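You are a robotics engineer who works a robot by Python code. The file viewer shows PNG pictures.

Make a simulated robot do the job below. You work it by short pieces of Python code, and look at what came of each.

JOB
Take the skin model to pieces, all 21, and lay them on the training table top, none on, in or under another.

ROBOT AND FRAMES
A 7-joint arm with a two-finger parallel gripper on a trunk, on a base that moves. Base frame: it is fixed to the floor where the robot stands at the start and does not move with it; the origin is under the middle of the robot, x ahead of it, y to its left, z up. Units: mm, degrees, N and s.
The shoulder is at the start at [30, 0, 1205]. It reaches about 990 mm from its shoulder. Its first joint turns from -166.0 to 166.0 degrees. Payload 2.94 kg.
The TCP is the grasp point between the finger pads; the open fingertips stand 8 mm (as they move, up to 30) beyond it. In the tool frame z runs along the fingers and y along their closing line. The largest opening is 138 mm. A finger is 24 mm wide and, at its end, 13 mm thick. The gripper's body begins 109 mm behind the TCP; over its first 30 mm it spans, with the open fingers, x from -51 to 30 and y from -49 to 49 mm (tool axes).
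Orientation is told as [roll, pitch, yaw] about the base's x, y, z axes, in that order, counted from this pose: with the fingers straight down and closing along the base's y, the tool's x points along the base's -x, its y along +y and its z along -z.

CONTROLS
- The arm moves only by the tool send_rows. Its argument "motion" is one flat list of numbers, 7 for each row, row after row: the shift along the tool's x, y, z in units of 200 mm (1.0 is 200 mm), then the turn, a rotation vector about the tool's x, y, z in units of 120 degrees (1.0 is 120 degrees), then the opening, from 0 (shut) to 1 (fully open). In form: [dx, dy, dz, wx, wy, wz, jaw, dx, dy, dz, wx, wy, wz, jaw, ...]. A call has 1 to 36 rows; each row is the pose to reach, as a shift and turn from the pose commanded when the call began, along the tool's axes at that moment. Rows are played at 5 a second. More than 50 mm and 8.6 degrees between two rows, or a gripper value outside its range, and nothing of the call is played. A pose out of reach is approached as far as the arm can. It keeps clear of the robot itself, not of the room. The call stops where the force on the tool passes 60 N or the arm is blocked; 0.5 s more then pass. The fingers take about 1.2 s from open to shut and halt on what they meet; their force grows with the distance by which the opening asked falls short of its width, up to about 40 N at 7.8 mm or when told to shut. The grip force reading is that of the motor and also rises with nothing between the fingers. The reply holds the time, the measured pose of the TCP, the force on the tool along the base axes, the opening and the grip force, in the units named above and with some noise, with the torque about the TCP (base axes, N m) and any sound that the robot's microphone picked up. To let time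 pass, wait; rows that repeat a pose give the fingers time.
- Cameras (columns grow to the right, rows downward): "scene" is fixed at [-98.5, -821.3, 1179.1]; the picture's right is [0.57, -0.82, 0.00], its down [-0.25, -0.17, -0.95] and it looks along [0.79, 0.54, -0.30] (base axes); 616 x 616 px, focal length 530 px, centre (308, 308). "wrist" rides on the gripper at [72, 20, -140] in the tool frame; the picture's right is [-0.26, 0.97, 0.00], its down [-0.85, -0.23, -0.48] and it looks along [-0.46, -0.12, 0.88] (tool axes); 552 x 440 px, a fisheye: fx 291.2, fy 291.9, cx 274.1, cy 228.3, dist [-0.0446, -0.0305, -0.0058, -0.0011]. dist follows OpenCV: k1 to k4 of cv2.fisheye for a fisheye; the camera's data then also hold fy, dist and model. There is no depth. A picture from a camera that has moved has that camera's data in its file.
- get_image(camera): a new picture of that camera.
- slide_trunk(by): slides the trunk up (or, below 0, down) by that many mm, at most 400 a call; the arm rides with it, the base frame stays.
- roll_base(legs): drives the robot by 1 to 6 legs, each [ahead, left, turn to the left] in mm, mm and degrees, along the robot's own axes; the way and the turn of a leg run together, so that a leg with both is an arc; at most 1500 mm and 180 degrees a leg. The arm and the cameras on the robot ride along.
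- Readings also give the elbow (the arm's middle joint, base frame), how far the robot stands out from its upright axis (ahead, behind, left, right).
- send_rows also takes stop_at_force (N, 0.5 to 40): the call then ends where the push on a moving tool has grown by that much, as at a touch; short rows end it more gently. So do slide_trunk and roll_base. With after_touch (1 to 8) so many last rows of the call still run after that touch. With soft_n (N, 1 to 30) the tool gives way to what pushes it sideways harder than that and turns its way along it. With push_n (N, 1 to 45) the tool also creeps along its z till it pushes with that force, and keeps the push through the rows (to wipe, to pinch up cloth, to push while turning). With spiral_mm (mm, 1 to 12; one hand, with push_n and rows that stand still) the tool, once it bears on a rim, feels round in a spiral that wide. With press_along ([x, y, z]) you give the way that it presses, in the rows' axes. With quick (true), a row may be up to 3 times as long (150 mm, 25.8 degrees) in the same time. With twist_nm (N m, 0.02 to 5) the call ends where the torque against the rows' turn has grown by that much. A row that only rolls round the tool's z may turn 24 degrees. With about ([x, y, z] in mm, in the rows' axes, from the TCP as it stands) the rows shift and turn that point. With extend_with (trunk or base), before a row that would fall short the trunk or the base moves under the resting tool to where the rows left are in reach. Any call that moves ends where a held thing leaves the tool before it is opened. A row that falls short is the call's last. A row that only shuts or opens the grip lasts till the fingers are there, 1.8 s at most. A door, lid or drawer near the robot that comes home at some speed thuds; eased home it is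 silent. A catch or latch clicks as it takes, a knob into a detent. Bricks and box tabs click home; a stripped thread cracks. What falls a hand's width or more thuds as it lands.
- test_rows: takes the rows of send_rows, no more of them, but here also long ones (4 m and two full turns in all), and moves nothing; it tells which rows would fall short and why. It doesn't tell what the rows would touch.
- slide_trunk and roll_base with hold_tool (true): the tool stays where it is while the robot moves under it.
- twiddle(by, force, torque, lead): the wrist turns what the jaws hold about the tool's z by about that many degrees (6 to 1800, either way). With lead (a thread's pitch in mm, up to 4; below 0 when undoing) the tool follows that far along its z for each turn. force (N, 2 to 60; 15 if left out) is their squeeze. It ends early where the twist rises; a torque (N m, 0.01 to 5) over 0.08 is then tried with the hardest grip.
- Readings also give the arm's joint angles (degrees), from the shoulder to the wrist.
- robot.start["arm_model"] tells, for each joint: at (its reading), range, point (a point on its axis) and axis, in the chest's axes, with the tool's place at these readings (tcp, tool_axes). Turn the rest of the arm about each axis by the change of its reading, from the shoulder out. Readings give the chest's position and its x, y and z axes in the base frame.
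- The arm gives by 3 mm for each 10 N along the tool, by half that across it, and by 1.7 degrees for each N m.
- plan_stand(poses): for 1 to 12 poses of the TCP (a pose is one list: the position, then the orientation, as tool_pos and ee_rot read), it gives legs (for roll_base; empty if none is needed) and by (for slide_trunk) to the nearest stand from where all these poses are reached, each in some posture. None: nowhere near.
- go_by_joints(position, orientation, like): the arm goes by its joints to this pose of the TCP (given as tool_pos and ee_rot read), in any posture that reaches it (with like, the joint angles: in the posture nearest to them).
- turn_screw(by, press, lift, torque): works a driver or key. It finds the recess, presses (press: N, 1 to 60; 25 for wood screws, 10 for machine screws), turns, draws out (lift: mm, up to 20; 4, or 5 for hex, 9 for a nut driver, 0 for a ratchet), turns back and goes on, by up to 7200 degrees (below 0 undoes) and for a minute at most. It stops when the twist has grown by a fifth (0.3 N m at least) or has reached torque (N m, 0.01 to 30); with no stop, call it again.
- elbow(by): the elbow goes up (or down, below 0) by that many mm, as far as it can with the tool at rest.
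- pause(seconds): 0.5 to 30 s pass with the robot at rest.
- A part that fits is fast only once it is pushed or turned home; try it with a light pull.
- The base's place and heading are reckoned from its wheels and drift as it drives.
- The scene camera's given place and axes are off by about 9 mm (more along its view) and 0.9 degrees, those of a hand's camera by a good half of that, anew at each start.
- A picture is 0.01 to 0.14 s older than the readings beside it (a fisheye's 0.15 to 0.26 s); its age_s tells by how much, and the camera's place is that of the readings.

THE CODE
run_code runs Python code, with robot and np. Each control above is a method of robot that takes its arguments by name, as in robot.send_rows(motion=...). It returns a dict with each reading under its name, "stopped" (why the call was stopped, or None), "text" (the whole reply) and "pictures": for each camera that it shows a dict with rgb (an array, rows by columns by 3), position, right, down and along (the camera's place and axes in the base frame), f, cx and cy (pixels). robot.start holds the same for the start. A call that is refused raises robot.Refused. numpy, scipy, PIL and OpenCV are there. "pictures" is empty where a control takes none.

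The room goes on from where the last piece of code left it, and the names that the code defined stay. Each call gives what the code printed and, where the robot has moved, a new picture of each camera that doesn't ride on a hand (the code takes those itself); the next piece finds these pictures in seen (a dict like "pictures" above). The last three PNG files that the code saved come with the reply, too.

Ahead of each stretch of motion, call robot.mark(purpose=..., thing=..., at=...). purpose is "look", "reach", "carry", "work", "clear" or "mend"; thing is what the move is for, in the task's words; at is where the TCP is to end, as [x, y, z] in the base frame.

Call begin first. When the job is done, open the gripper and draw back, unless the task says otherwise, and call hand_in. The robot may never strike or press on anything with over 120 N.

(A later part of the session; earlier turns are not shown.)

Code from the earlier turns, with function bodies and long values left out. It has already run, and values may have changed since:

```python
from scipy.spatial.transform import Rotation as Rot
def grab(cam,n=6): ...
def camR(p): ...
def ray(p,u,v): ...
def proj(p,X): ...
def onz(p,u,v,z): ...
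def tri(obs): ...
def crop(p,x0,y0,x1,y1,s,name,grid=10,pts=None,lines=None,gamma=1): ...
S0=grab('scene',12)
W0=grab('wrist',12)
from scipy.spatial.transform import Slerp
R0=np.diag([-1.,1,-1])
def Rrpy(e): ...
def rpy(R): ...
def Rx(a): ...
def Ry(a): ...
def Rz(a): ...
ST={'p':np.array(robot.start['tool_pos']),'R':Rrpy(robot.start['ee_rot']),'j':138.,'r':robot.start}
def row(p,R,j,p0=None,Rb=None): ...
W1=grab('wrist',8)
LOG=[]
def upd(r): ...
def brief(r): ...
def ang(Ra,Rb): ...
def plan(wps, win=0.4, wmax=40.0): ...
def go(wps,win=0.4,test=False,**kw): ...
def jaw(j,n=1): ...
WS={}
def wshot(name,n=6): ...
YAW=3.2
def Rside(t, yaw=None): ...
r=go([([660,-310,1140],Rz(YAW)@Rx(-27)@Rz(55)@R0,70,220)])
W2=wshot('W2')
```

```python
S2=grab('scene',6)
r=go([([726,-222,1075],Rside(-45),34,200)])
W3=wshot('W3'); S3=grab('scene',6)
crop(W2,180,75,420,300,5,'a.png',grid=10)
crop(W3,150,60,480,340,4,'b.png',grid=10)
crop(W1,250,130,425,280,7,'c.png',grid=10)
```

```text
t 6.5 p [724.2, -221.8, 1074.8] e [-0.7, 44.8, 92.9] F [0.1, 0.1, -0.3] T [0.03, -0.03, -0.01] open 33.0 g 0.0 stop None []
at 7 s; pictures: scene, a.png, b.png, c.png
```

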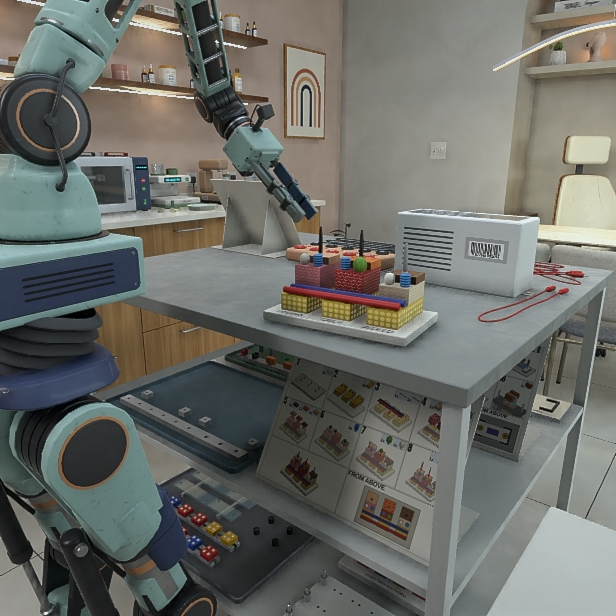

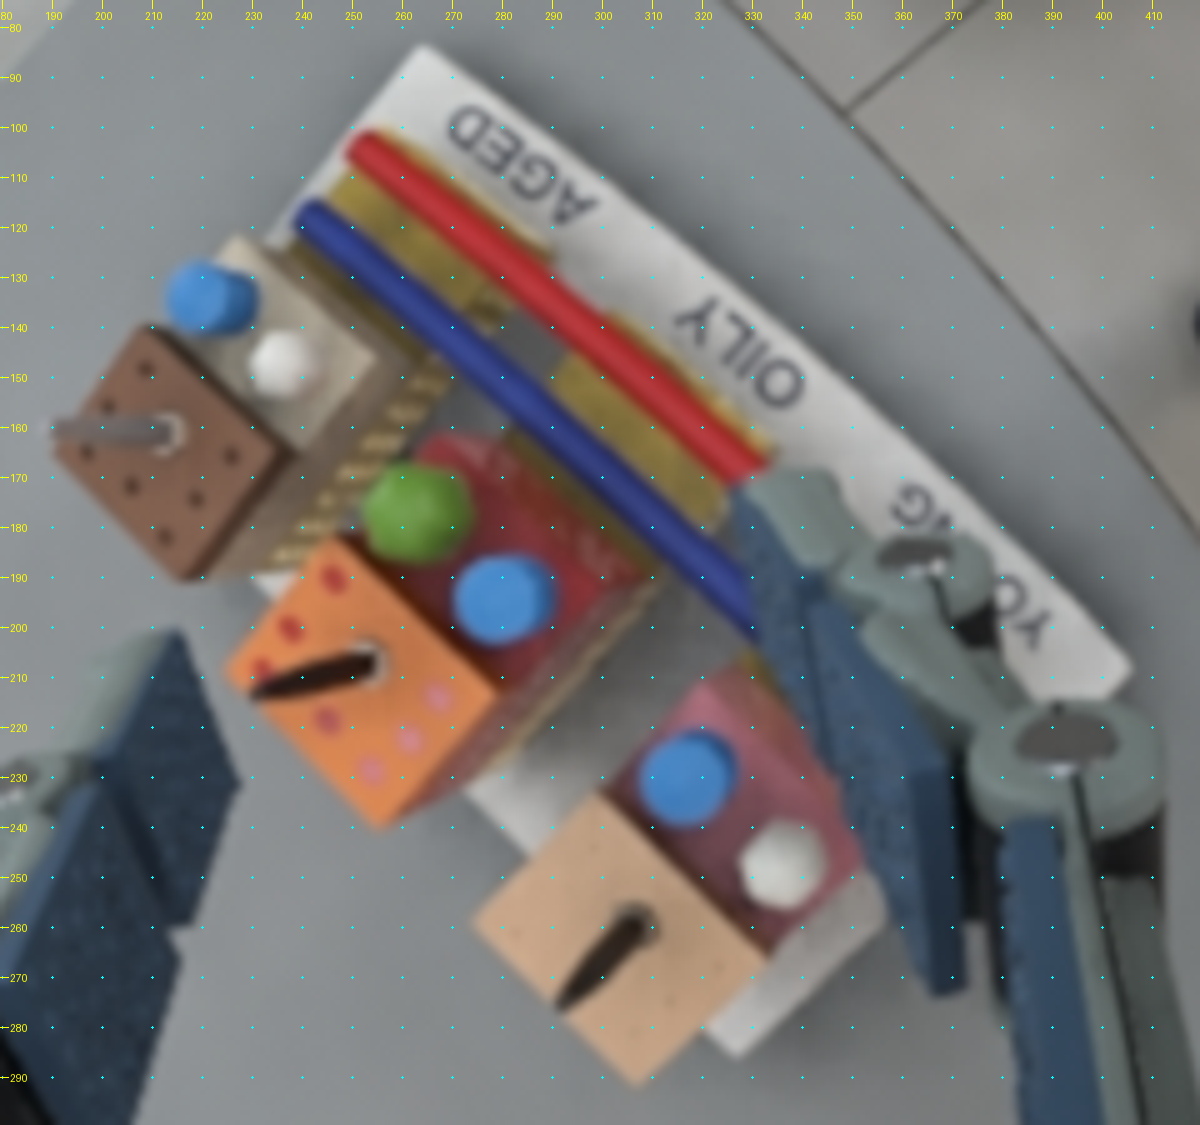

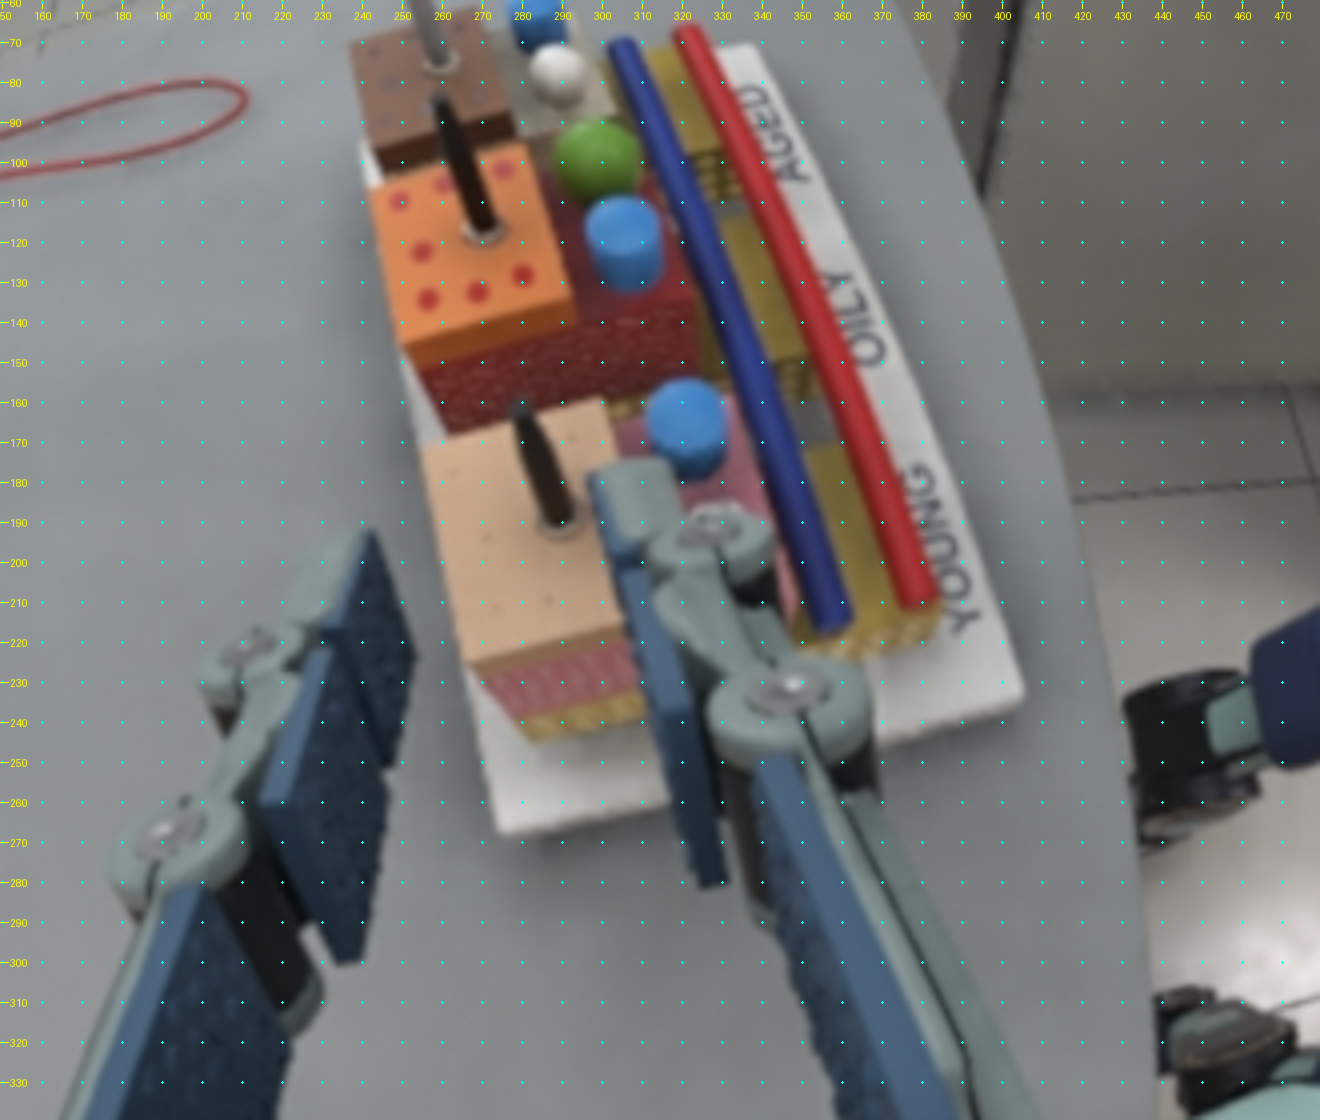

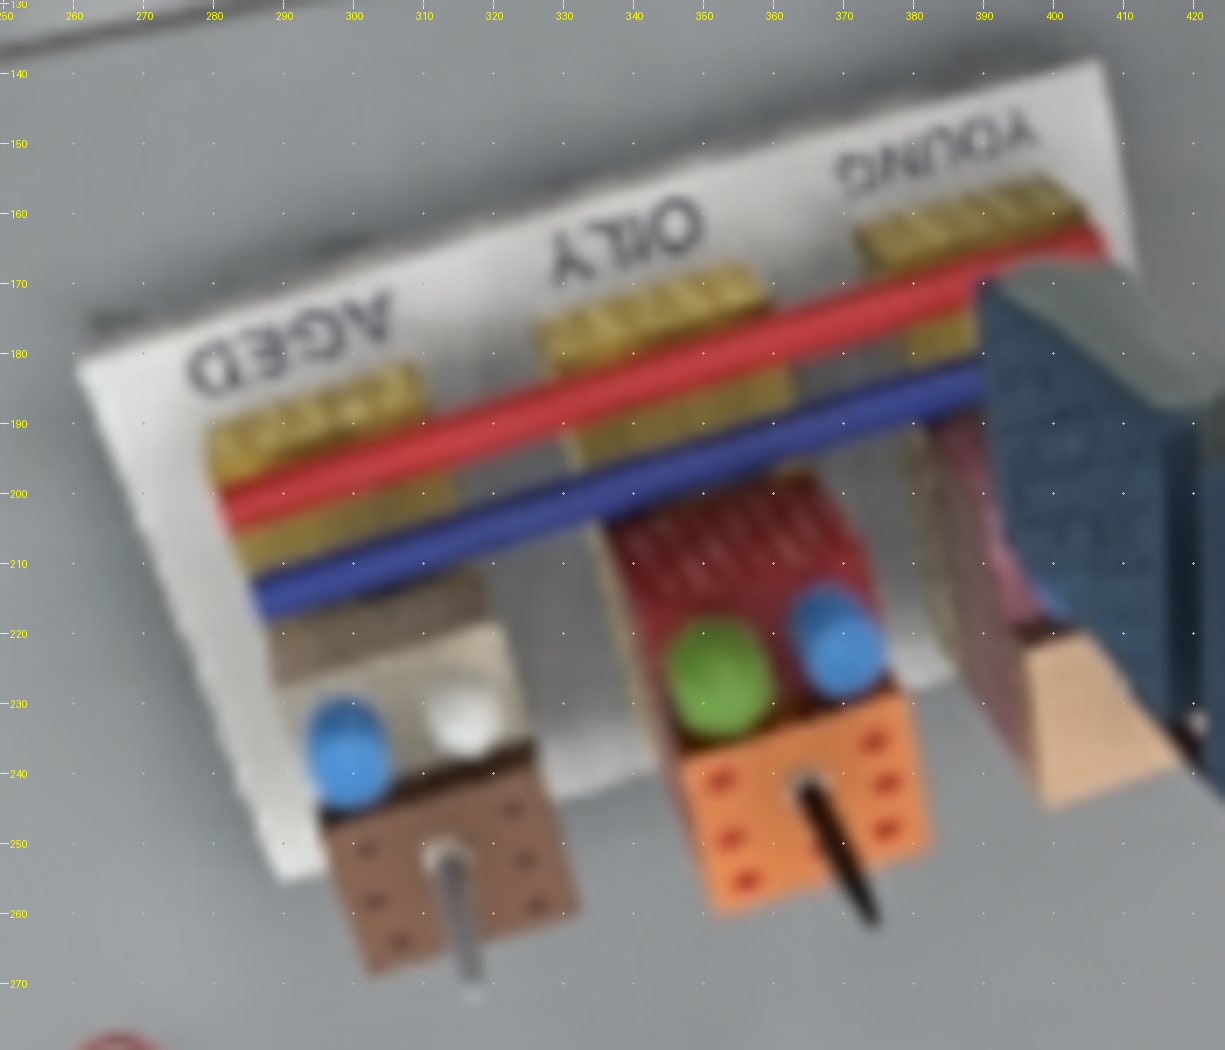

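```python
from scipy.optimize import least_squares
def cv_(x0,y0,s,d): return {k:(x0+X/s-.5,y0+Y/s-.5) for k,(X,Y) in d.items()}
OBS={}
OBS['W2']=cv_(180,75,5,dict(baseFR=(423,43),baseFL=(1135,667),baseBL=(737,1059),e3FR=(148,322),e3FL=(282,452),e3BL=(186,583),e3BR=(50,453),e2FR=(333,535),e2FL=(497,692),e2BL=(380,831),e2BR=(222,670),e1FR=(595,792),e1FL=(770,960),e1BL=(636,1088),e1BR=(470,921),h3b=(163,434),h2b=(368,664),h1b=(635,925),h3t=(48,428),h2t=(250,695),h1t=(558,1006),b3=(198,296),b2=(496,601),b1=(683,781),g3=(282,363),g2=(416,512),g1=(782,864),d3FR=(236,234),d3FL=(377,357),d1FR=(705,678),Fmp=(178,628),Fmm=(241,785),Fpp=(732,487),v1R=(358,140),v2R=(303,210)))
OBS['W3']=cv_(150,60,4,dict(baseFR=(752,43),baseFL=(1025,697),baseBL=(499,836),e3BR=(348,43),e3BL=(376,150),e3FL=(513,108),e2FR=(526,143),e2FL=(571,294),e2BL=(401,346),e2BR=(367,187),e1FR=(603,397),e1BR=(421,449),e1BL=(467,665),h3b=(441,63),h2b=(484,230),h1b=(559,520),h2t=(438,97),h1t=(517,404),b2=(622,227),b1=(687,417),g3=(559,74),g2=(598,160),v1R=(686,30),v1L=(921,603),v2R=(621,43),v2L=(835,625),Fmp=(371,530),Fmm=(417,657),Fpp=(589,477)))
OBS['W1']=cv_(250,130,7,dict(baseFR=(76,368),baseFL=(1102,57),baseBR=(282,884),e3FR=(321,826),e3FL=(537,765),e3BL=(582,912),e3BR=(369,979),e2FR=(681,760),e2FL=(903,694),e2BL=(936,851),e2BR=(718,918),e1FR=(1024,648),e1BR=(1044,809),h3b=(447,858),h2b=(806,785),h3t=(474,995),h2t=(877,926),b3=(353,771),b2=(845,662),g3=(464,718),g2=(720,678),d3FL=(500,622),Fpp=(980,285)))
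OBS['W1'].update(cv_(0,0,2,dict(Fmp=(320,457),Fmm=(351,519))))
OBS['S']=cv_(255,215,7,dict(baseFL=(58,673),baseFR=(1050,866),baseBR=(1280,682),tablFR=(1050,921),tablFL=(58,728),u1FL=(186,658),u1FR=(366,689),u2FL=(470,710),u2FR=(667,744),u3FL=(782,767),u3FR=(997,804),u3BR=(1176,682),f3BR=(1181,570),f1FL=(184,541),e1FR=(518,302),e1BR=(595,272),e2FR=(814,332),e2BR=(882,305),e3FR=(1128,436),e3BR=(1190,403),d1FL=(280,347),d1FR=(457,365),d3FL=(872,485),d3FR=(1079,513),h1t=(461,82),h2t=(749,104),h3t=(1059,193),g1=(348,307),g2=(735,346),g3=(941,446),b1=(441,275),b2=(634,298),b3=(1054,411)))
M0=dict(X=611,Y=-372,yaw=3.2,Db=170,Wb=272,zb=890,zt=876,P=85,W=54,af=24,a1=150,zf=922,ad=70,zd=964,zd3=949,ae=105,te=13,ah=122,hh=50,ag=86,bg=14,hb=21,hg=10,hg2=12,av1=30,av2=56,zv=928,Lv=222,e138=8,e70=25,e33=29,fw=12)
def mloc(m,k):
    if k[:4] in('base','tabl'): return [0 if k[4]=='F' else m['Db'],m['Wb']/2*(1 if k[5]=='L' else -1),m['zb'] if k[0]=='b' else m['zt']]
    i=int(k[1]); b0=(2-i)*m['P']; zd=m['zd3'] if i==3 else m['zd']; c=k[0]
    if c in 'edfu':
        a0={'e':m['ae'],'d':m['ad'],'f':m['af'],'u':m['af']}[c]; z={'e':zd+m['te'],'d':zd,'f':m['zf'],'u':m['zb']}[c]
        return [a0 if k[2]=='F' else m['a1'],b0+m['W']/2*(1 if k[3]=='L' else -1),z]
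    if c=='h': return [m['ah'],b0,zd+m['te']+(m['hh'] if k[2]=='t' else 0)]
    sg=1 if i==2 else -1
    if c=='b': return [m['ag'],b0+sg*m['bg'],zd+m['hb']]
    if c=='g': return [m['ag'],b0-sg*m['bg'],zd+(m['hg2'] if i==2 else m['hg'])]
    if c=='v': return [m['av%d'%i],m['Lv']/2*(1 if k[2]=='L' else -1),m['zv']]
def m2w(m,q): return Rz(m['yaw'])@np.array(q,float)+[m['X'],m['Y'],0]
def corr(p,c):
    q=dict(p); R=camR(p); q['position']=np.array(p['position'])+R@c[:3]; R=R@Rot.from_rotvec(c[3:],degrees=True).as_matrix(); q['right'],q['down'],q['along']=R.T; return q
def fit():
    ks=list(M0); wn=[n for n in OBS if n!='S']
    def res(x,v=False):
        m=dict(zip(ks,x)); cw=x[len(ks):][:6]; cs=x[len(ks)+6:][:6]; pv=x[len(ks)+12:].reshape(-1,6); out=[]
        for n,ob in OBS.items():
            p=corr(S0,cs) if n=='S' else corr(WS[n],cw+pv[wn.index(n)])
            for k,uv in ob.items():
                if k[0]=='F':
                    o=WS[n]['open']; X=WS[n]['tp']+WS[n]['tR']@[m['fw']*(1 if k[2]=='p' else -1),o/2*(1 if k[1]=='p' else -1),m['e%d'%round(o)]]; e=(proj(corr(WS[n],cw),X)[0]-uv); w=1.2
                else: e=proj(p,m2w(m,mloc(m,k)))[0]-uv; w=.5
                if v and (np.abs(e).max()>1 or k[0]=='F'): print(n,k,e)
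                out+=list(e/w)
        out+=list(cw/[4,4,4,.5,.5,.5])+list(cs/[9,9,12,1,1,1])+list((pv/[.5,.5,.5,.12,.12,.12]).ravel())+[(m['e138']-8)/1,(m['fw']-12)/1]+[(m[k]-M0[k])/50 for k in ks]
        return np.array(out)
    s=least_squares(res,np.r_[list(M0.values()),np.zeros(12+6*len(wn))],loss='soft_l1'); res(s.x,True)
    sd=np.sqrt(np.diag(np.linalg.inv(s.jac.T@s.jac)))
    print({k:(round(a,1),round(b,1)) for k,a,b in zip(ks,s.x.tolist(),sd.tolist())}); x=s.x[len(ks):]; print(np.round(x.reshape(-1,6),2).tolist(),s.cost)
    return dict(zip(ks,s.x)),x[:6],x[6:12]
M,CW,CS=fit()
for n,p in WS.items(): print(n,p['tR'].T@(p['position']-p['tp']),p['tR'].T@(corr(p,CW)['position']-p['tp']))
crop(S3,215,95,375,275,6,'a.png',pts=proj(corr(S0,CS),[ST['p']+ST['R']@[a,b,c] for a in(-12,12) for b in(-16.5,16.5) for c in(M['e33'],)]+[ST['p']]))
```

```text
W2 e3FR [-1.3 -0.3]
W2 e3BL [-1.5  0. ]
W2 h3b [1.4 0. ]
W2 g3 [1.3 0.4]
W2 Fmp [-0.4 -0.1]
W2 Fmm [-0.7  0.1]
W2 Fpp [-0.2 -0.4]
W3 e3BL [-1.5  0.1]
W3 h3b [0.2 1.2]
W3 Fmp [ 2.4 -0. ]
W3 Fmm [1.7 0.4]
W3 Fpp [-0.2 -0. ]
W1 Fpp [-1.   0.6]
W1 Fmp [0.3 0.2]
W1 Fmm [0.  0.1]
S baseFR [ 0.4 -1.6]
{'X': (611.5, 1.0), 'Y': (-370.0, 1.1), 'yaw': (4.5, 0.2), 'Db': (158.2, 1.0), 'Wb': (267.6, 1.4), 'zb': (898.4, 2.1), 'zt': (883.1, 2.3), 'P': (83.5, 0.4), 'W': (53.6, 0.4), 'af': (25.7, 1.0), 'a1': (143.7, 0.8), 'zf': (928.8, 2.5), 'ad': (68.8, 0.7), 'zd': (973.6, 1.9), 'zd3': (957.4, 1.9), 'ae': (99.8, 0.6), 'te': (12.9, 0.6), 'ah': (116.6, 0.7), 'hh': (53.5, 0.6), 'ag': (83.2, 0.6), 'bg': (13.8, 0.2), 'hb': (19.3, 0.8), 'hg': (9.6, 0.8), 'hg2': (11.9, 1.1), 'av1': (32.2, 0.5), 'av2': (56.2, 0.6), 'zv': (936.6, 2.1), 'Lv': (218.2, 1.3), 'e138': (7.9, 1.0), 'e70': (27.4, 1.6), 'e33': (28.8, 1.7), 'fw': (11.7, 0.3)}
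[[-0.56, 1.51, 5.07, -0.27, 0.15, 0.03], [7.98, 12.54, 9.0, 1.21, -0.68, -0.65], [-0.21, -0.67, -0.5, 0.15, -0.15, 0.36], [-0.1, 0.3, 0.21, -0.09, 0.01, -0.13], [0.26, -0.03, 0.07, -0.0, 0.1, -0.02]] 68.06902079918612
W1 [  74.3   20.5 -142.4] [  70.9   18.9 -138.7]
W2 [  73.    20.5 -140.5] [  69.5   19.  -136.8]
W3 [  74.2   19.4 -142.4] [  70.7   17.9 -138.6]
at 7 s; pictures: a.png
```

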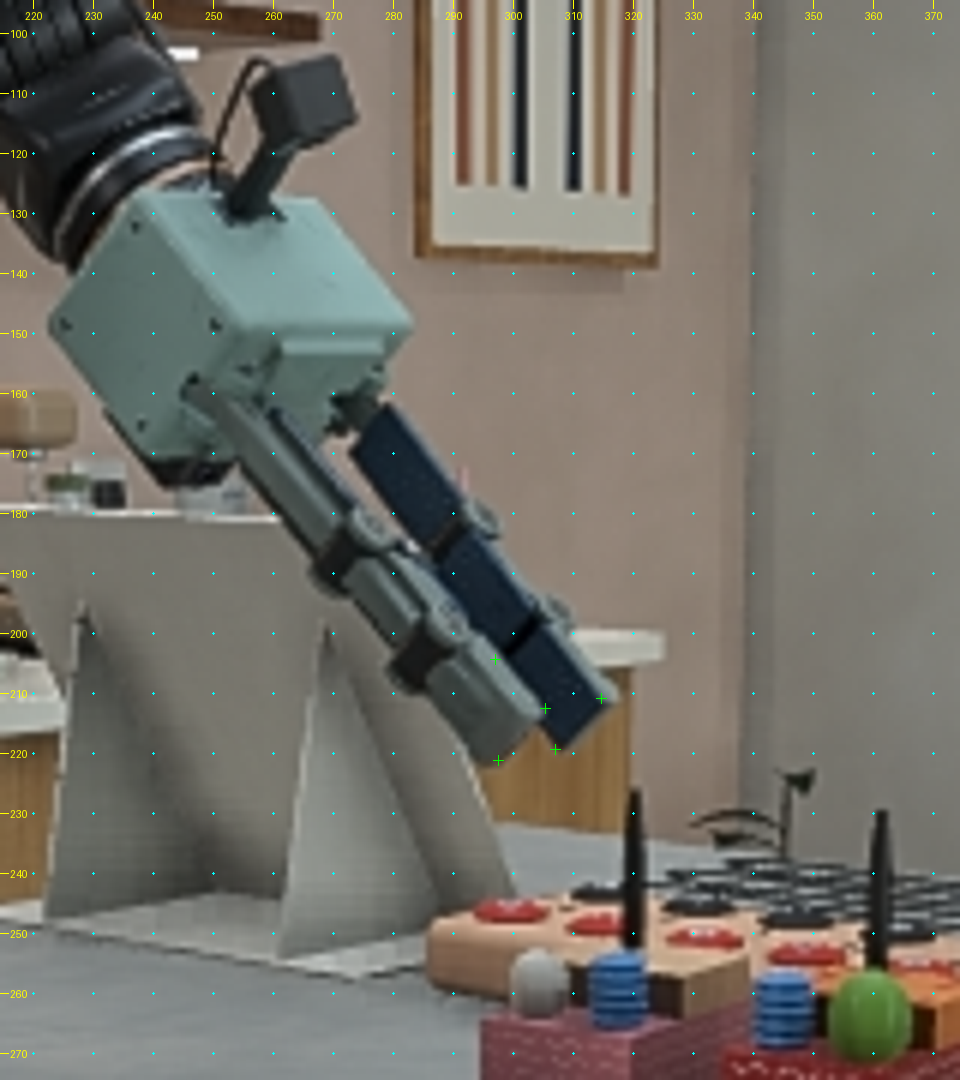

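```python
np.set_printoptions(precision=2,suppress=True)
W0['tp']=np.array(robot.start['tool_pos']);W0['tR']=Rrpy(robot.start['ee_rot'])
for p in (W0,W1,W2,W3):
    print(Rot.from_matrix(p['tR'].T@camR(p)).as_rotvec(degrees=True))
RC=Rot.from_matrix([p['tR'].T@camR(p) for p in (W0,W1,W2,W3)]).mean().as_matrix()
PC=np.mean([RC@camR(p).T@(p['position']-p['tp']) for p in (W0,W1,W2,W3)],0); print(PC)
def tcp_from(p):
    R=Rot.from_matrix(camR(p)@RC.T).as_matrix(); return p['position']-R@PC,R
tg=[(np.array([660,-310,1140.]),Rz(3.2)@Rx(-27)@Rz(55)@R0),(np.array([726,-222,1075.]),Rside(-45))]
pc,Rc=tcp_from(W1); print(pc,rpy(Rc))
for a,b,(p,R) in zip((W1,W2),(W2,W3),tg):
    dp=a['tR'].T@(p-a['tp']); dR=a['tR'].T@R
    pc=pc+Rc@dp; Rc=Rc@dR
    q,Q=tcp_from(b); print('cmd',pc,rpy(Rc),'cam',q,rpy(Q),'read',b['tp'],rpy(b['tR']))
for k in ('h1b','h2b','h3b','h1t'): print(k,m2w(M,mloc(M,k)))
print(LOG[-1]['text'])
```

```text
[-19.82 -26.24 102.92]
[-19.88 -26.08 102.77]
[-19.79 -26.19 102.77]
[-19.88 -25.98 102.7 ]
[  73.94   20.26 -142.01]
[ 538.22 -459.07 1223.98] [ 0.04 -0.    0.23]
cmd [ 659.54 -309.54 1140.49] [-16.27  21.8   55.08] cam [ 661.45 -308.84 1139.7 ] [-16.37  22.2   54.9 ] read [ 661.  -308.9 1141.4] [-16.3  22.2  54.9]
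cmd [ 724.53 -222.06 1074.84] [-0.32 44.67 93.14] cam [ 724.7  -221.78 1075.2 ] [-0.49 44.85 93.07] read [ 724.2 -221.8 1074.8] [-0.7 44.8 92.9]
h1b [ 721.2  -277.57  986.5 ]
h2b [ 727.74 -360.83  986.5 ]
h3b [ 734.28 -444.09  970.29]
h1t [ 721.2  -277.57 1039.97]
clock: 6.5
tool_pos: [724.2, -221.8, 1074.8]
ee_rot: [-0.7, 44.8, 92.9]
force: [0.1, 0.1, -0.3]
torque: [0.03, -0.03, -0.01]
opening: 33.0
grasp_force: 0.0
joint angles: [13.1, 28.8, 31.5, 115.0, -62.8, 72.3, -37.6]
elbow: [482.5, -155.8, 1505.9]
joints allow a turn about the tool's z of: [220.0, -140.0]
trunk travel left (down, up): [-426.0, 28.0]
robot x, y, heading: [258.4, -128.3, 0.6]
stands out: [509.0, 283.0, 283.0, 283.0]
chest position: [259.1, -130.1, 1205.0]
chest axes: [[1.0, 0.004, 0.0002], [-0.004, 1.0, 0.0], [-0.0002, 0.0, 1.0]]
at 7 s; pictures: none, as the robot has not moved
```

```python
np.set_printoptions(precision=1,suppress=True)
def upd(r):
    p=robot.get_image(camera='wrist')['pictures']['wrist']; q,Q=tcp_from(p)
    ST['p']=.8*q+.2*np.array(r['tool_pos']); ST['R']=Rot.from_matrix([Q,Rrpy(r['ee_rot'])]).mean([.8,.2]).as_matrix(); ST['r']=r; LOG.append(r)
def brief(r):
    extra=[l for l in r['text'].split('\n') if not l.startswith(('clock','tool_pos','ee_rot','force:','torque:','opening','grasp_force','joint','elbow','trunk','robot x','stands','chest'))]
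    print('t',r['clock'],'p',ST['p'],'e',rpy(ST['R']),'F',r['force'],'T',r['torque'],'open',r['opening'],'g',r['grasp_force'],'stop',r['stopped'],extra)
upd(LOG[-1])
YAW=M['yaw']
def tcp_for(X,R,G): return np.array(X,float)-R@np.array(G,float)
UP=np.array([0,0,1.])
GH=[6.5,0,24]
def hairpt(i): return m2w(M,mloc(M,'h%db'%i))+UP*24
R=Rside(-45); p=tcp_for(hairpt(1),R,GH); print(p)
robot.mark(purpose='reach',thing='skin model: hair of the young skin',at=p.tolist())
go([(p,R,26,70)])
def allpts(): 
    ks=['baseFL','baseFR','baseBL','baseBR']+[c+str(i)+q for c in 'ed' for i in(1,2,3) for q in('FL','FR','BL','BR')]+['h%d%s'%(i,q) for i in (1,2,3) for q in 'bt']+[c+str(i) for c in 'bg' for i in (1,2,3)]+['v1L','v1R','v2L','v2R']
    return [m2w(M,mloc(M,k)) for k in ks]
def ext(o): return np.interp(o,[0,20,33,55,70,100,138],[29.5,29.7,29.3,28,26.7,21,8])
def fpts(): 
    o=ST['r']['opening']; return [ST['p']+ST['R']@[a,b,ext(o)] for a in(-12,12) for b in(-o/2,o/2)]
W4=wshot('W4'); crop(W4,150,0,480,300,4,'a.png',pts=proj(corr(W4,CW),allpts()+fpts()))
S=grab('scene'); crop(S,250,190,400,320,7,'b.png',pts=proj(corr(S0,CS),fpts()))
```

```text
[ 719.5 -256.1 1022.9]
t 8.3 p [ 719.4 -257.7 1022. ] e [-0.  45.1 94.3] F [0.3, -0.1, 0.1] T [-0.01, -0.02, 0.0] open 27.1 g 0.0 stop None []
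at 8 s; pictures: scene, a.png, b.png
```

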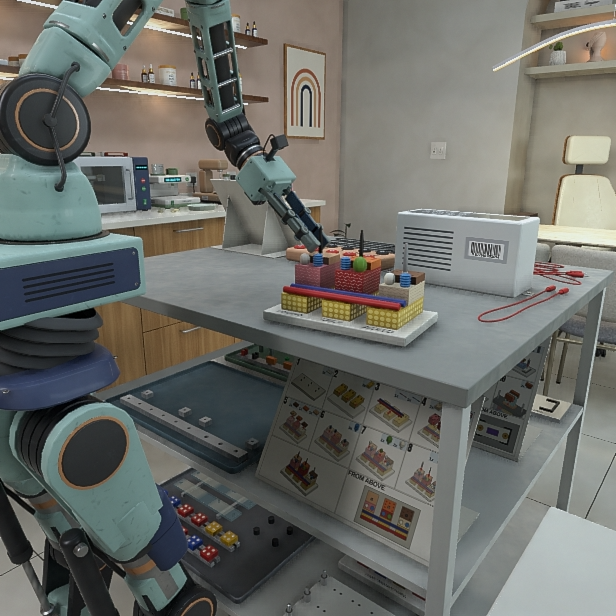

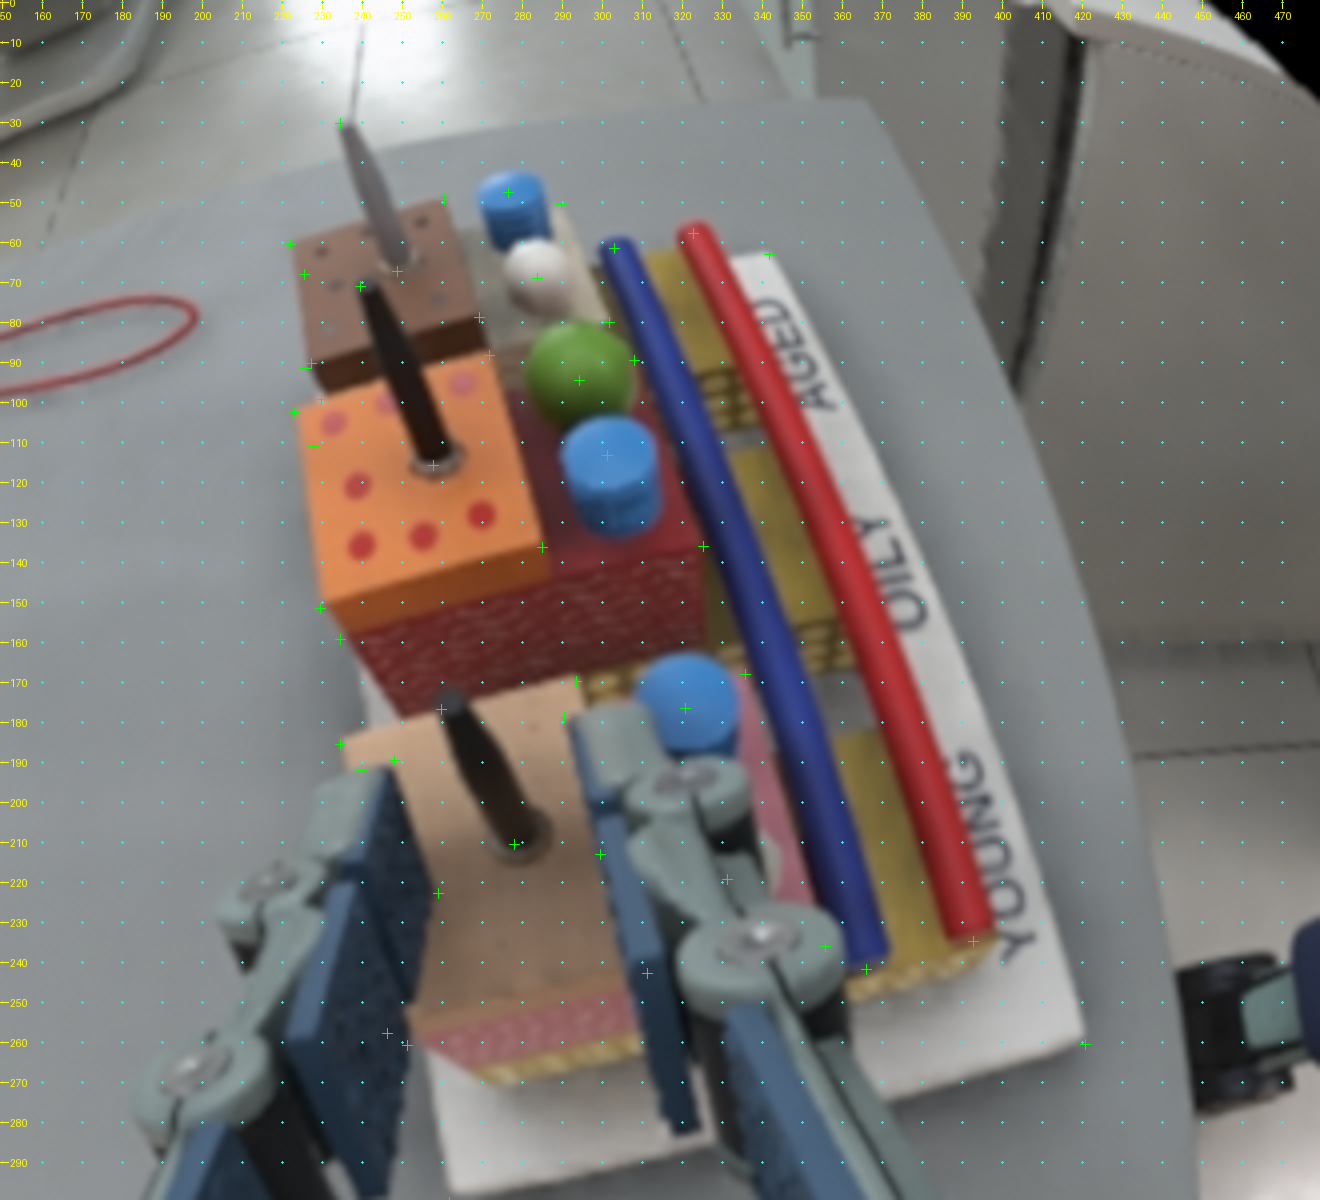

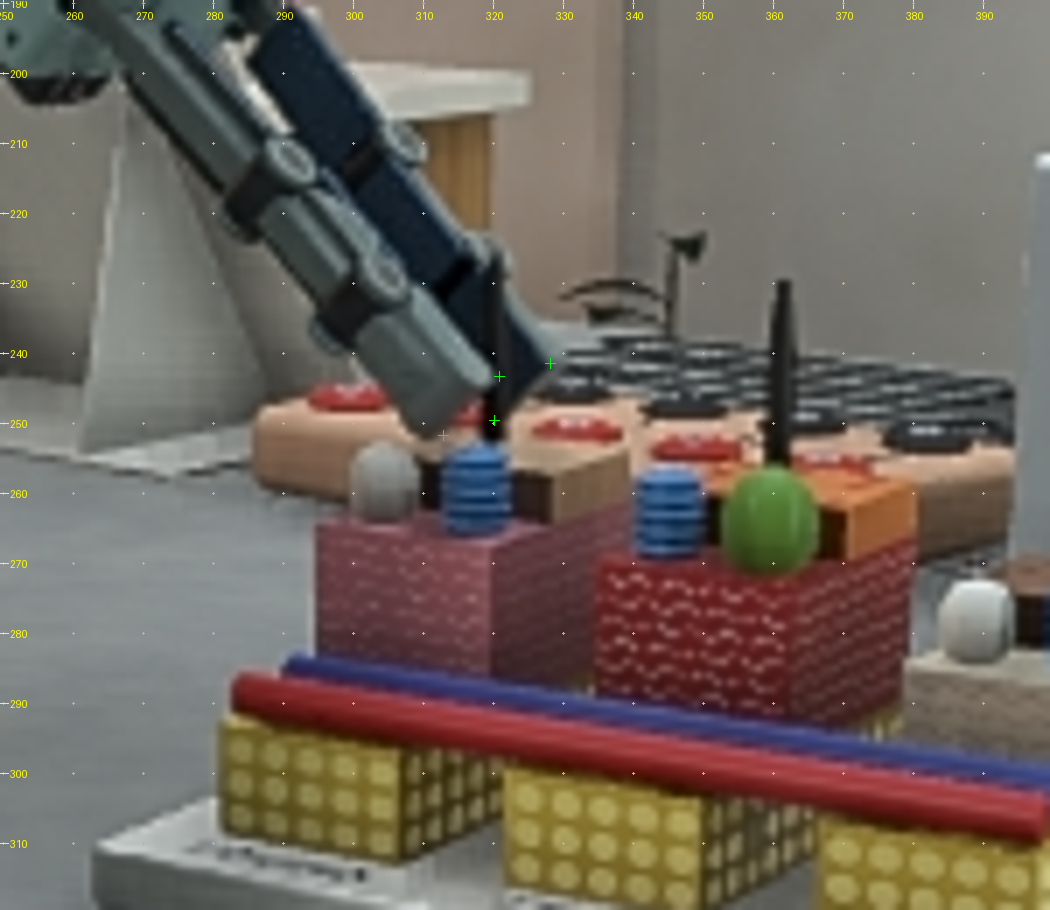

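```python
jaw(3)
robot.mark(purpose='work',thing='skin model: hair of the young skin',at=(ST['p']+UP*45).tolist())
go([(ST['p']+UP*12,None,None,25)],stop_at_force=15)
W5=wshot('W5'); crop(W5,150,0,480,300,4,'a.png',pts=proj(corr(W5,CW),allpts()+fpts()))
S=grab('scene'); crop(S,250,190,450,360,6,'b.png',pts=proj(corr(S0,CS),allpts()[:4]))
```

```text
t 9.1 p [ 719.4 -256.7 1021.8] e [ 0.4 44.6 94.5] F [-0.6, 0.1, -0.6] T [0.01, 0.03, 0.0] open 8.1 g 17.4 stop None ['mean force: [-0.32, 0.01, 0.22]']
t 10.6 p [ 717.6 -256.1 1033.5] e [ 0.4 44.6 94.5] F [0.5, -0.9, 0.2] T [-0.05, -0.04, -0.03] open 8.1 g 16.3 stop None []
at 11 s; pictures: scene, a.png, b.png
```

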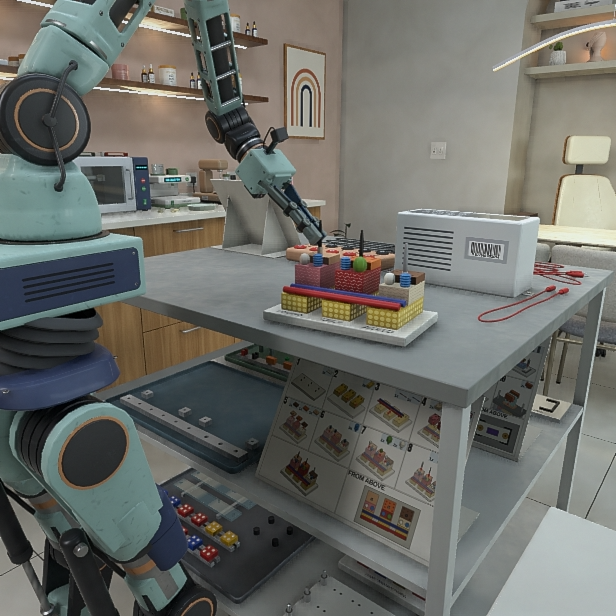

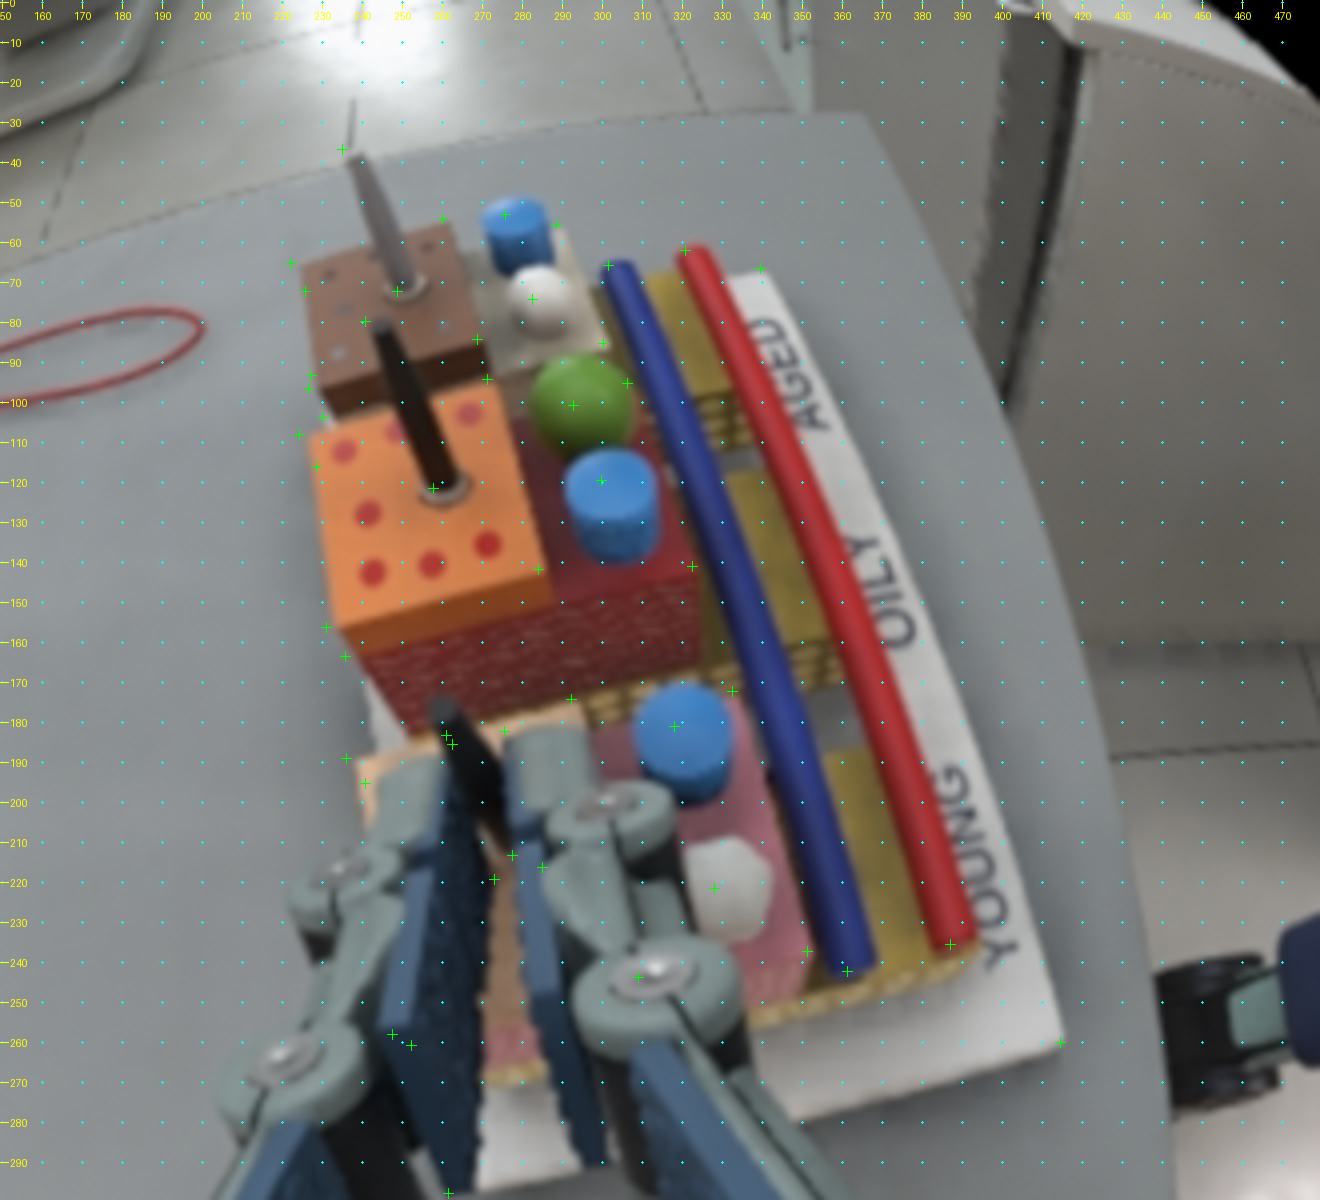

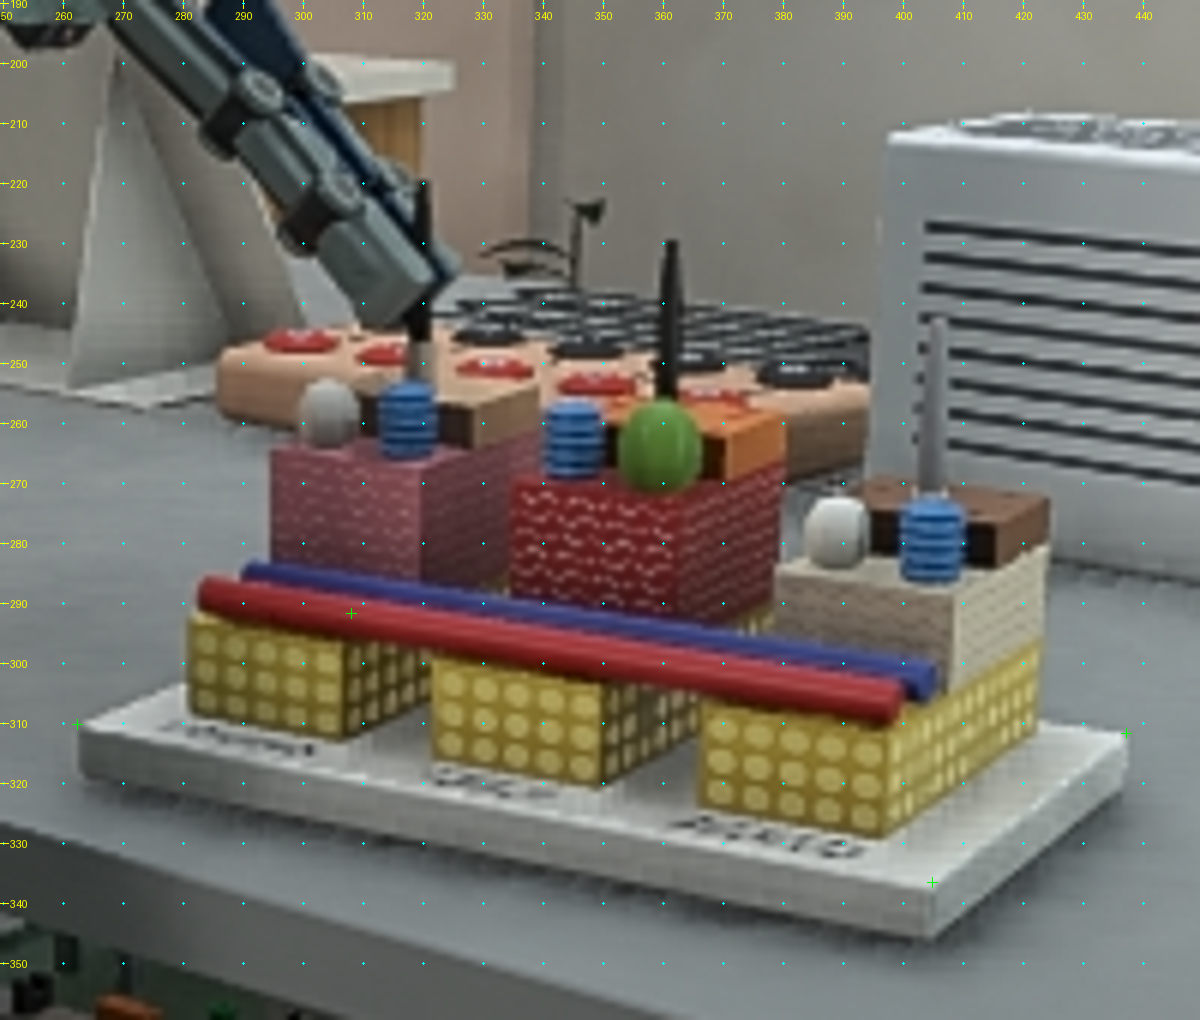

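```python
ST['p']=np.array([719.2,-256.5,1034.3]); ST['R']=Rrpy([0.2,44.85,94.5])
def upd(r,pc=None,Rc=None,g=0.12):
    p=robot.get_image(camera='wrist')['pictures']['wrist']; q,Q=tcp_from(p)
    pm=.5*q+.5*np.array(r['tool_pos']); Rm=Rot.from_matrix([Q,Rrpy(r['ee_rot'])]).mean().as_matrix()
    ST['pm']=pm; ST['Rm']=Rm
    if pc is None or r['stopped'] or np.linalg.norm(pm-pc)>7: ST['p'],ST['R']=pm,Rm
    else:
        if np.linalg.norm(r['force'])>2.5: g=0
        elif ST.get('n',9)<6: g=max(g,1/(ST['n']+2)); ST['n']+=1
        ST['p']=pc+g*(pm-pc); ST['R']=Rot.from_matrix([Rc,Rm]).mean([1-g,g]).as_matrix()
    if r['stopped']: ST['n']=0
    ST['r']=r; LOG.append(r)
def brief(r):
    extra=[l for l in r['text'].split('\n') if not l.startswith(('clock','tool_pos','ee_rot','force:','torque:','opening','grasp_force','joint','elbow','trunk','robot x','stands','chest'))]
    print('t',r['clock'],'p',ST['p'],'dm',ST['pm']-ST['p'],'e',rpy(ST['R']),'F',r['force'],'T',r['torque'],'open',r['opening'],'g',r['grasp_force'],'stop',r['stopped'],extra)
def go(wps,win=0.4,test=False,hold=0,**kw):
    tr=plan(wps,win); tr+=tr[-1:]*hold; m=[x for q in tr for x in row(*q)]
    assert len(tr)<=36,len(tr)
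    t=robot.test_rows(motion=m)['text']
    if test or 'every row' not in t:
        print(len(tr),t)
        if test: return
        raise RuntimeError('not in reach')
    r=robot.send_rows(motion=m,**kw); upd(r,*tr[-1][:2]); ST['j']=tr[-1][2]; brief(r); return r
def jaw(j,n=1):
    js=[j]*n if np.isscalar(j) else list(j)
    r=robot.send_rows(motion=[x for q in js for x in (0,0,0,0,0,0,q/138.)]); upd(r,ST['p'],ST['R']); ST['j']=js[-1]; brief(r); return r
MT=dict(M)
def T_(a,b,z): return m2w(MT,[a,b,z])
ZT=M['zt']
Rp=Rside(45); C2=[12,0,29.5]
pp=tcp_for(T_(250,610,ZT),Rp,C2); print(pp)
robot.mark(purpose='carry',thing='skin model: hair of the young skin',at=pp.tolist())
go([(ST['p']+UP*35,None,None,80),(pp+UP*55,Rp,None,230),(pp+UP*6,None,None,90)])
W6=wshot('W6'); crop(W6,0,0,552,440,2,'a.png',grid=40,pts=proj(corr(W6,CW),fpts()))
S=grab('scene'); crop(S,140,160,340,310,6,'b.png',pts=proj(corr(S0,CS),fpts()))
```

```text
[813.9 245.4 912.4]
t 14.8 p [813.7 245.6 918.5] dm [-1.7  1.2  0.5] e [ -0.  -45.   94.5] F [-0.3, 0.3, -1.0] T [-0.01, -0.02, -0.03] open 8.1 g 16.2 stop None []
at 15 s; pictures: scene, a.png, b.png
```

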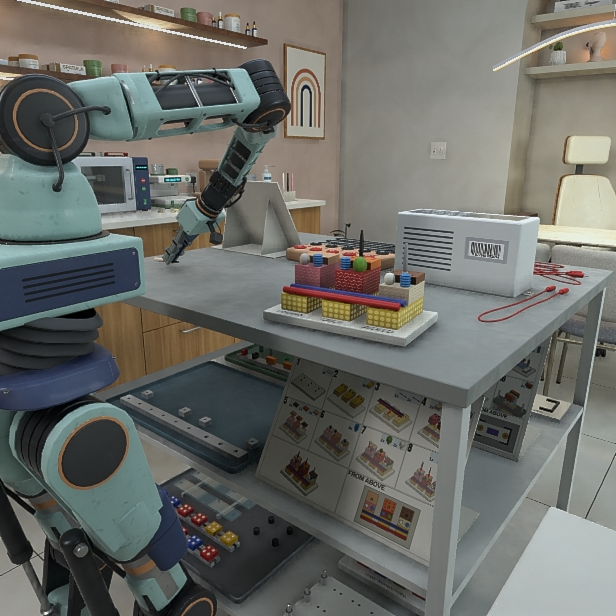

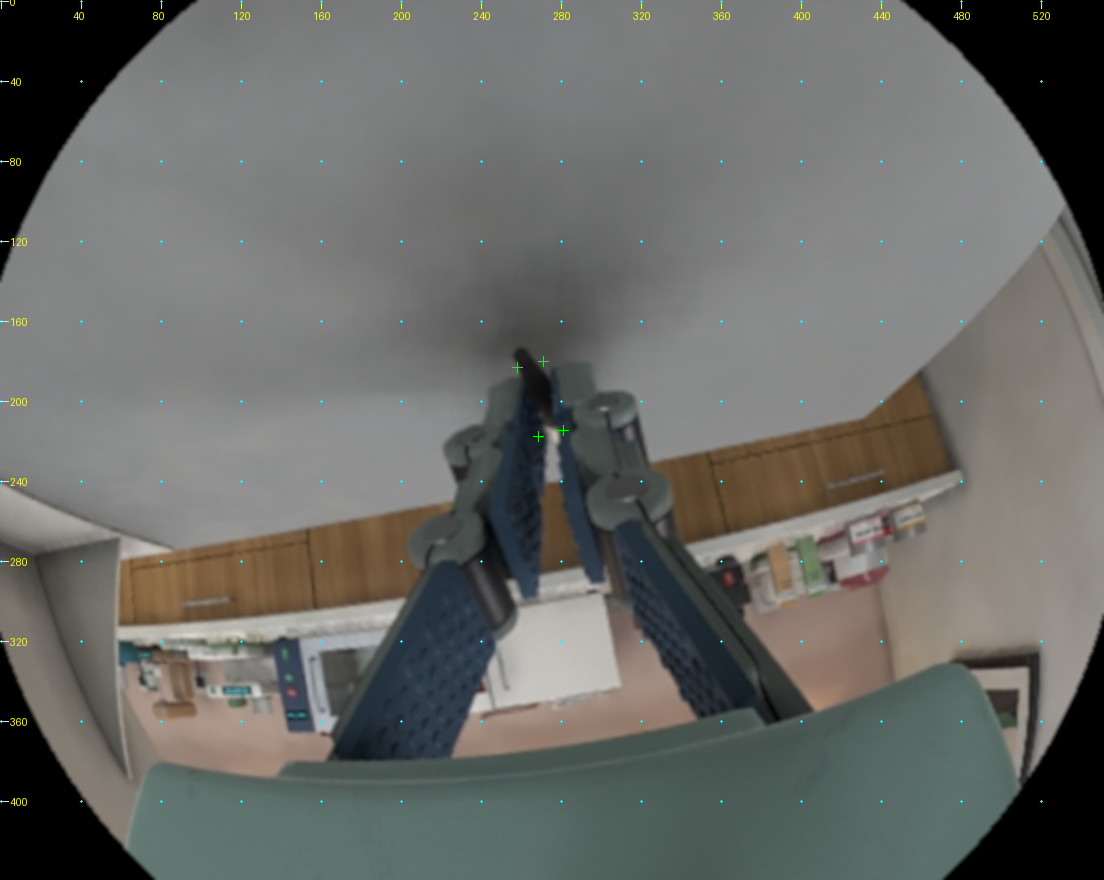

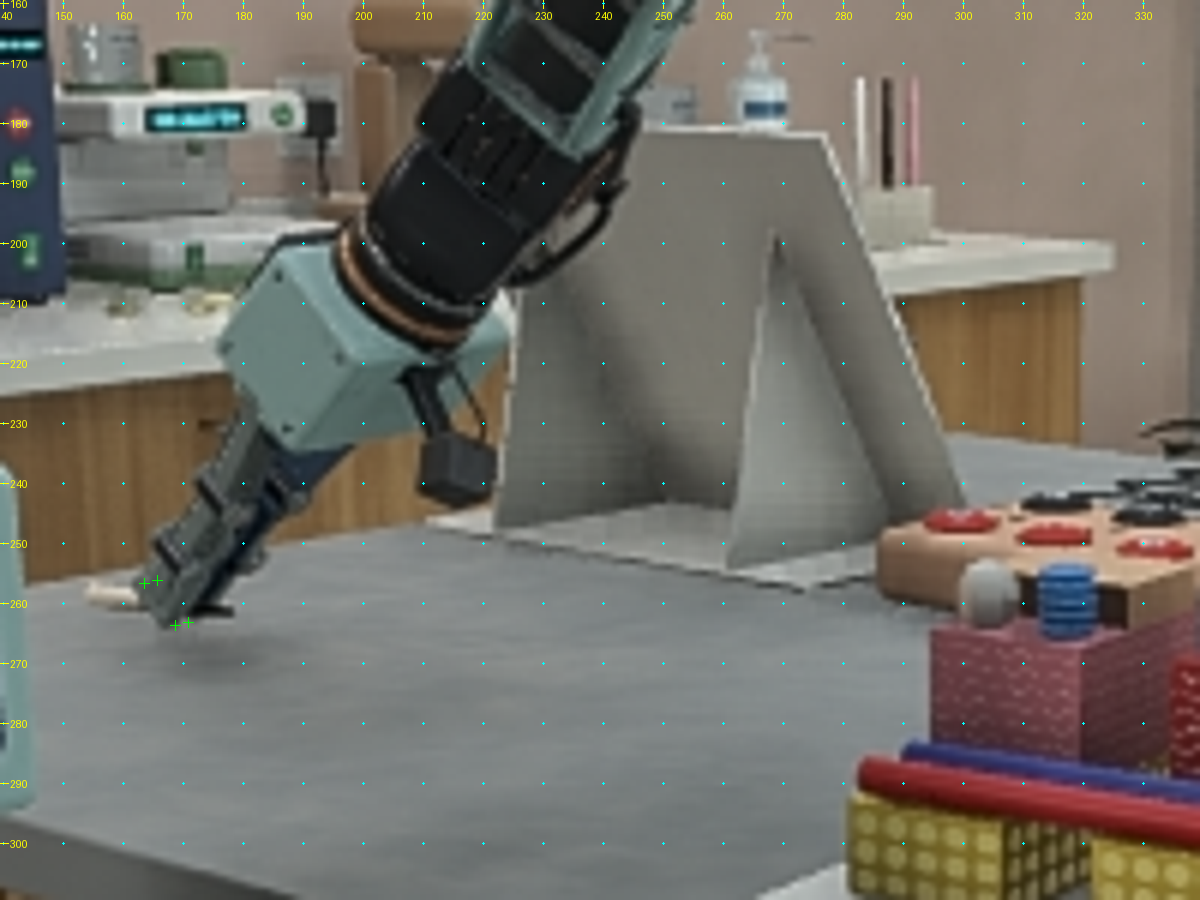

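```python
print(ST['r']['joint angles'],ST['r']['elbow'])
r=go([(ST['p']-UP*14,None,None,6)],win=0.2,stop_at_force=2.5)
print((ST['p']+ST['R']@C2), r['text'])
```

```text
[16.5, 78.4, 60.3, 82.9, -25.1, 33.1, -69.5] [636.9, -200.3, 1262.4]
t 17.8 p [812.5 247.4 908.1] dm [0. 0. 0.] e [ -0.2 -45.   94.8] F [0.5, 0.2, 1.2] T [0.03, 0.03, 0.02] open 8.1 g 16.2 stop stopped in row 12: the force on the tool changed by as much as was asked; the commanded pose now lies on the row's line, as far along as the tool got ["stopped in row 12: the force on the tool changed by as much as was asked; the commanded pose now lies on the row's line, as far along as the tool got"]
[811.5 259.7 878.8] clock: 17.8
tool_pos: [812.6, 245.7, 908.3]
ee_rot: [-0.2, -45.0, 94.7]
force: [0.5, 0.2, 1.2]
torque: [0.03, 0.03, 0.02]
opening: 8.1
grasp_force: 16.2
joint angles: [16.2, 79.4, 59.9, 82.3, -25.3, 32.7, -70.1]
elbow: [640.6, -198.2, 1256.0]
joints allow a turn about the tool's z of: [300.0, -120.0]
trunk travel left (down, up): [-425.0, 28.0]
robot x, y, heading: [258.4, -128.3, 0.6]
stands out: [622.0, 283.0, 403.0, 283.0]
chest position: [259.2, -130.1, 1204.8]
chest axes: [[1.0, 0.004, 0.0001], [-0.004, 1.0, 0.0], [-0.0001, 0.0, 1.0]]
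stopped in row 12: the force on the tool changed by as much as was asked; the commanded pose now lies on the row's line, as far along as the tool got
at 18 s; pictures: scene
```

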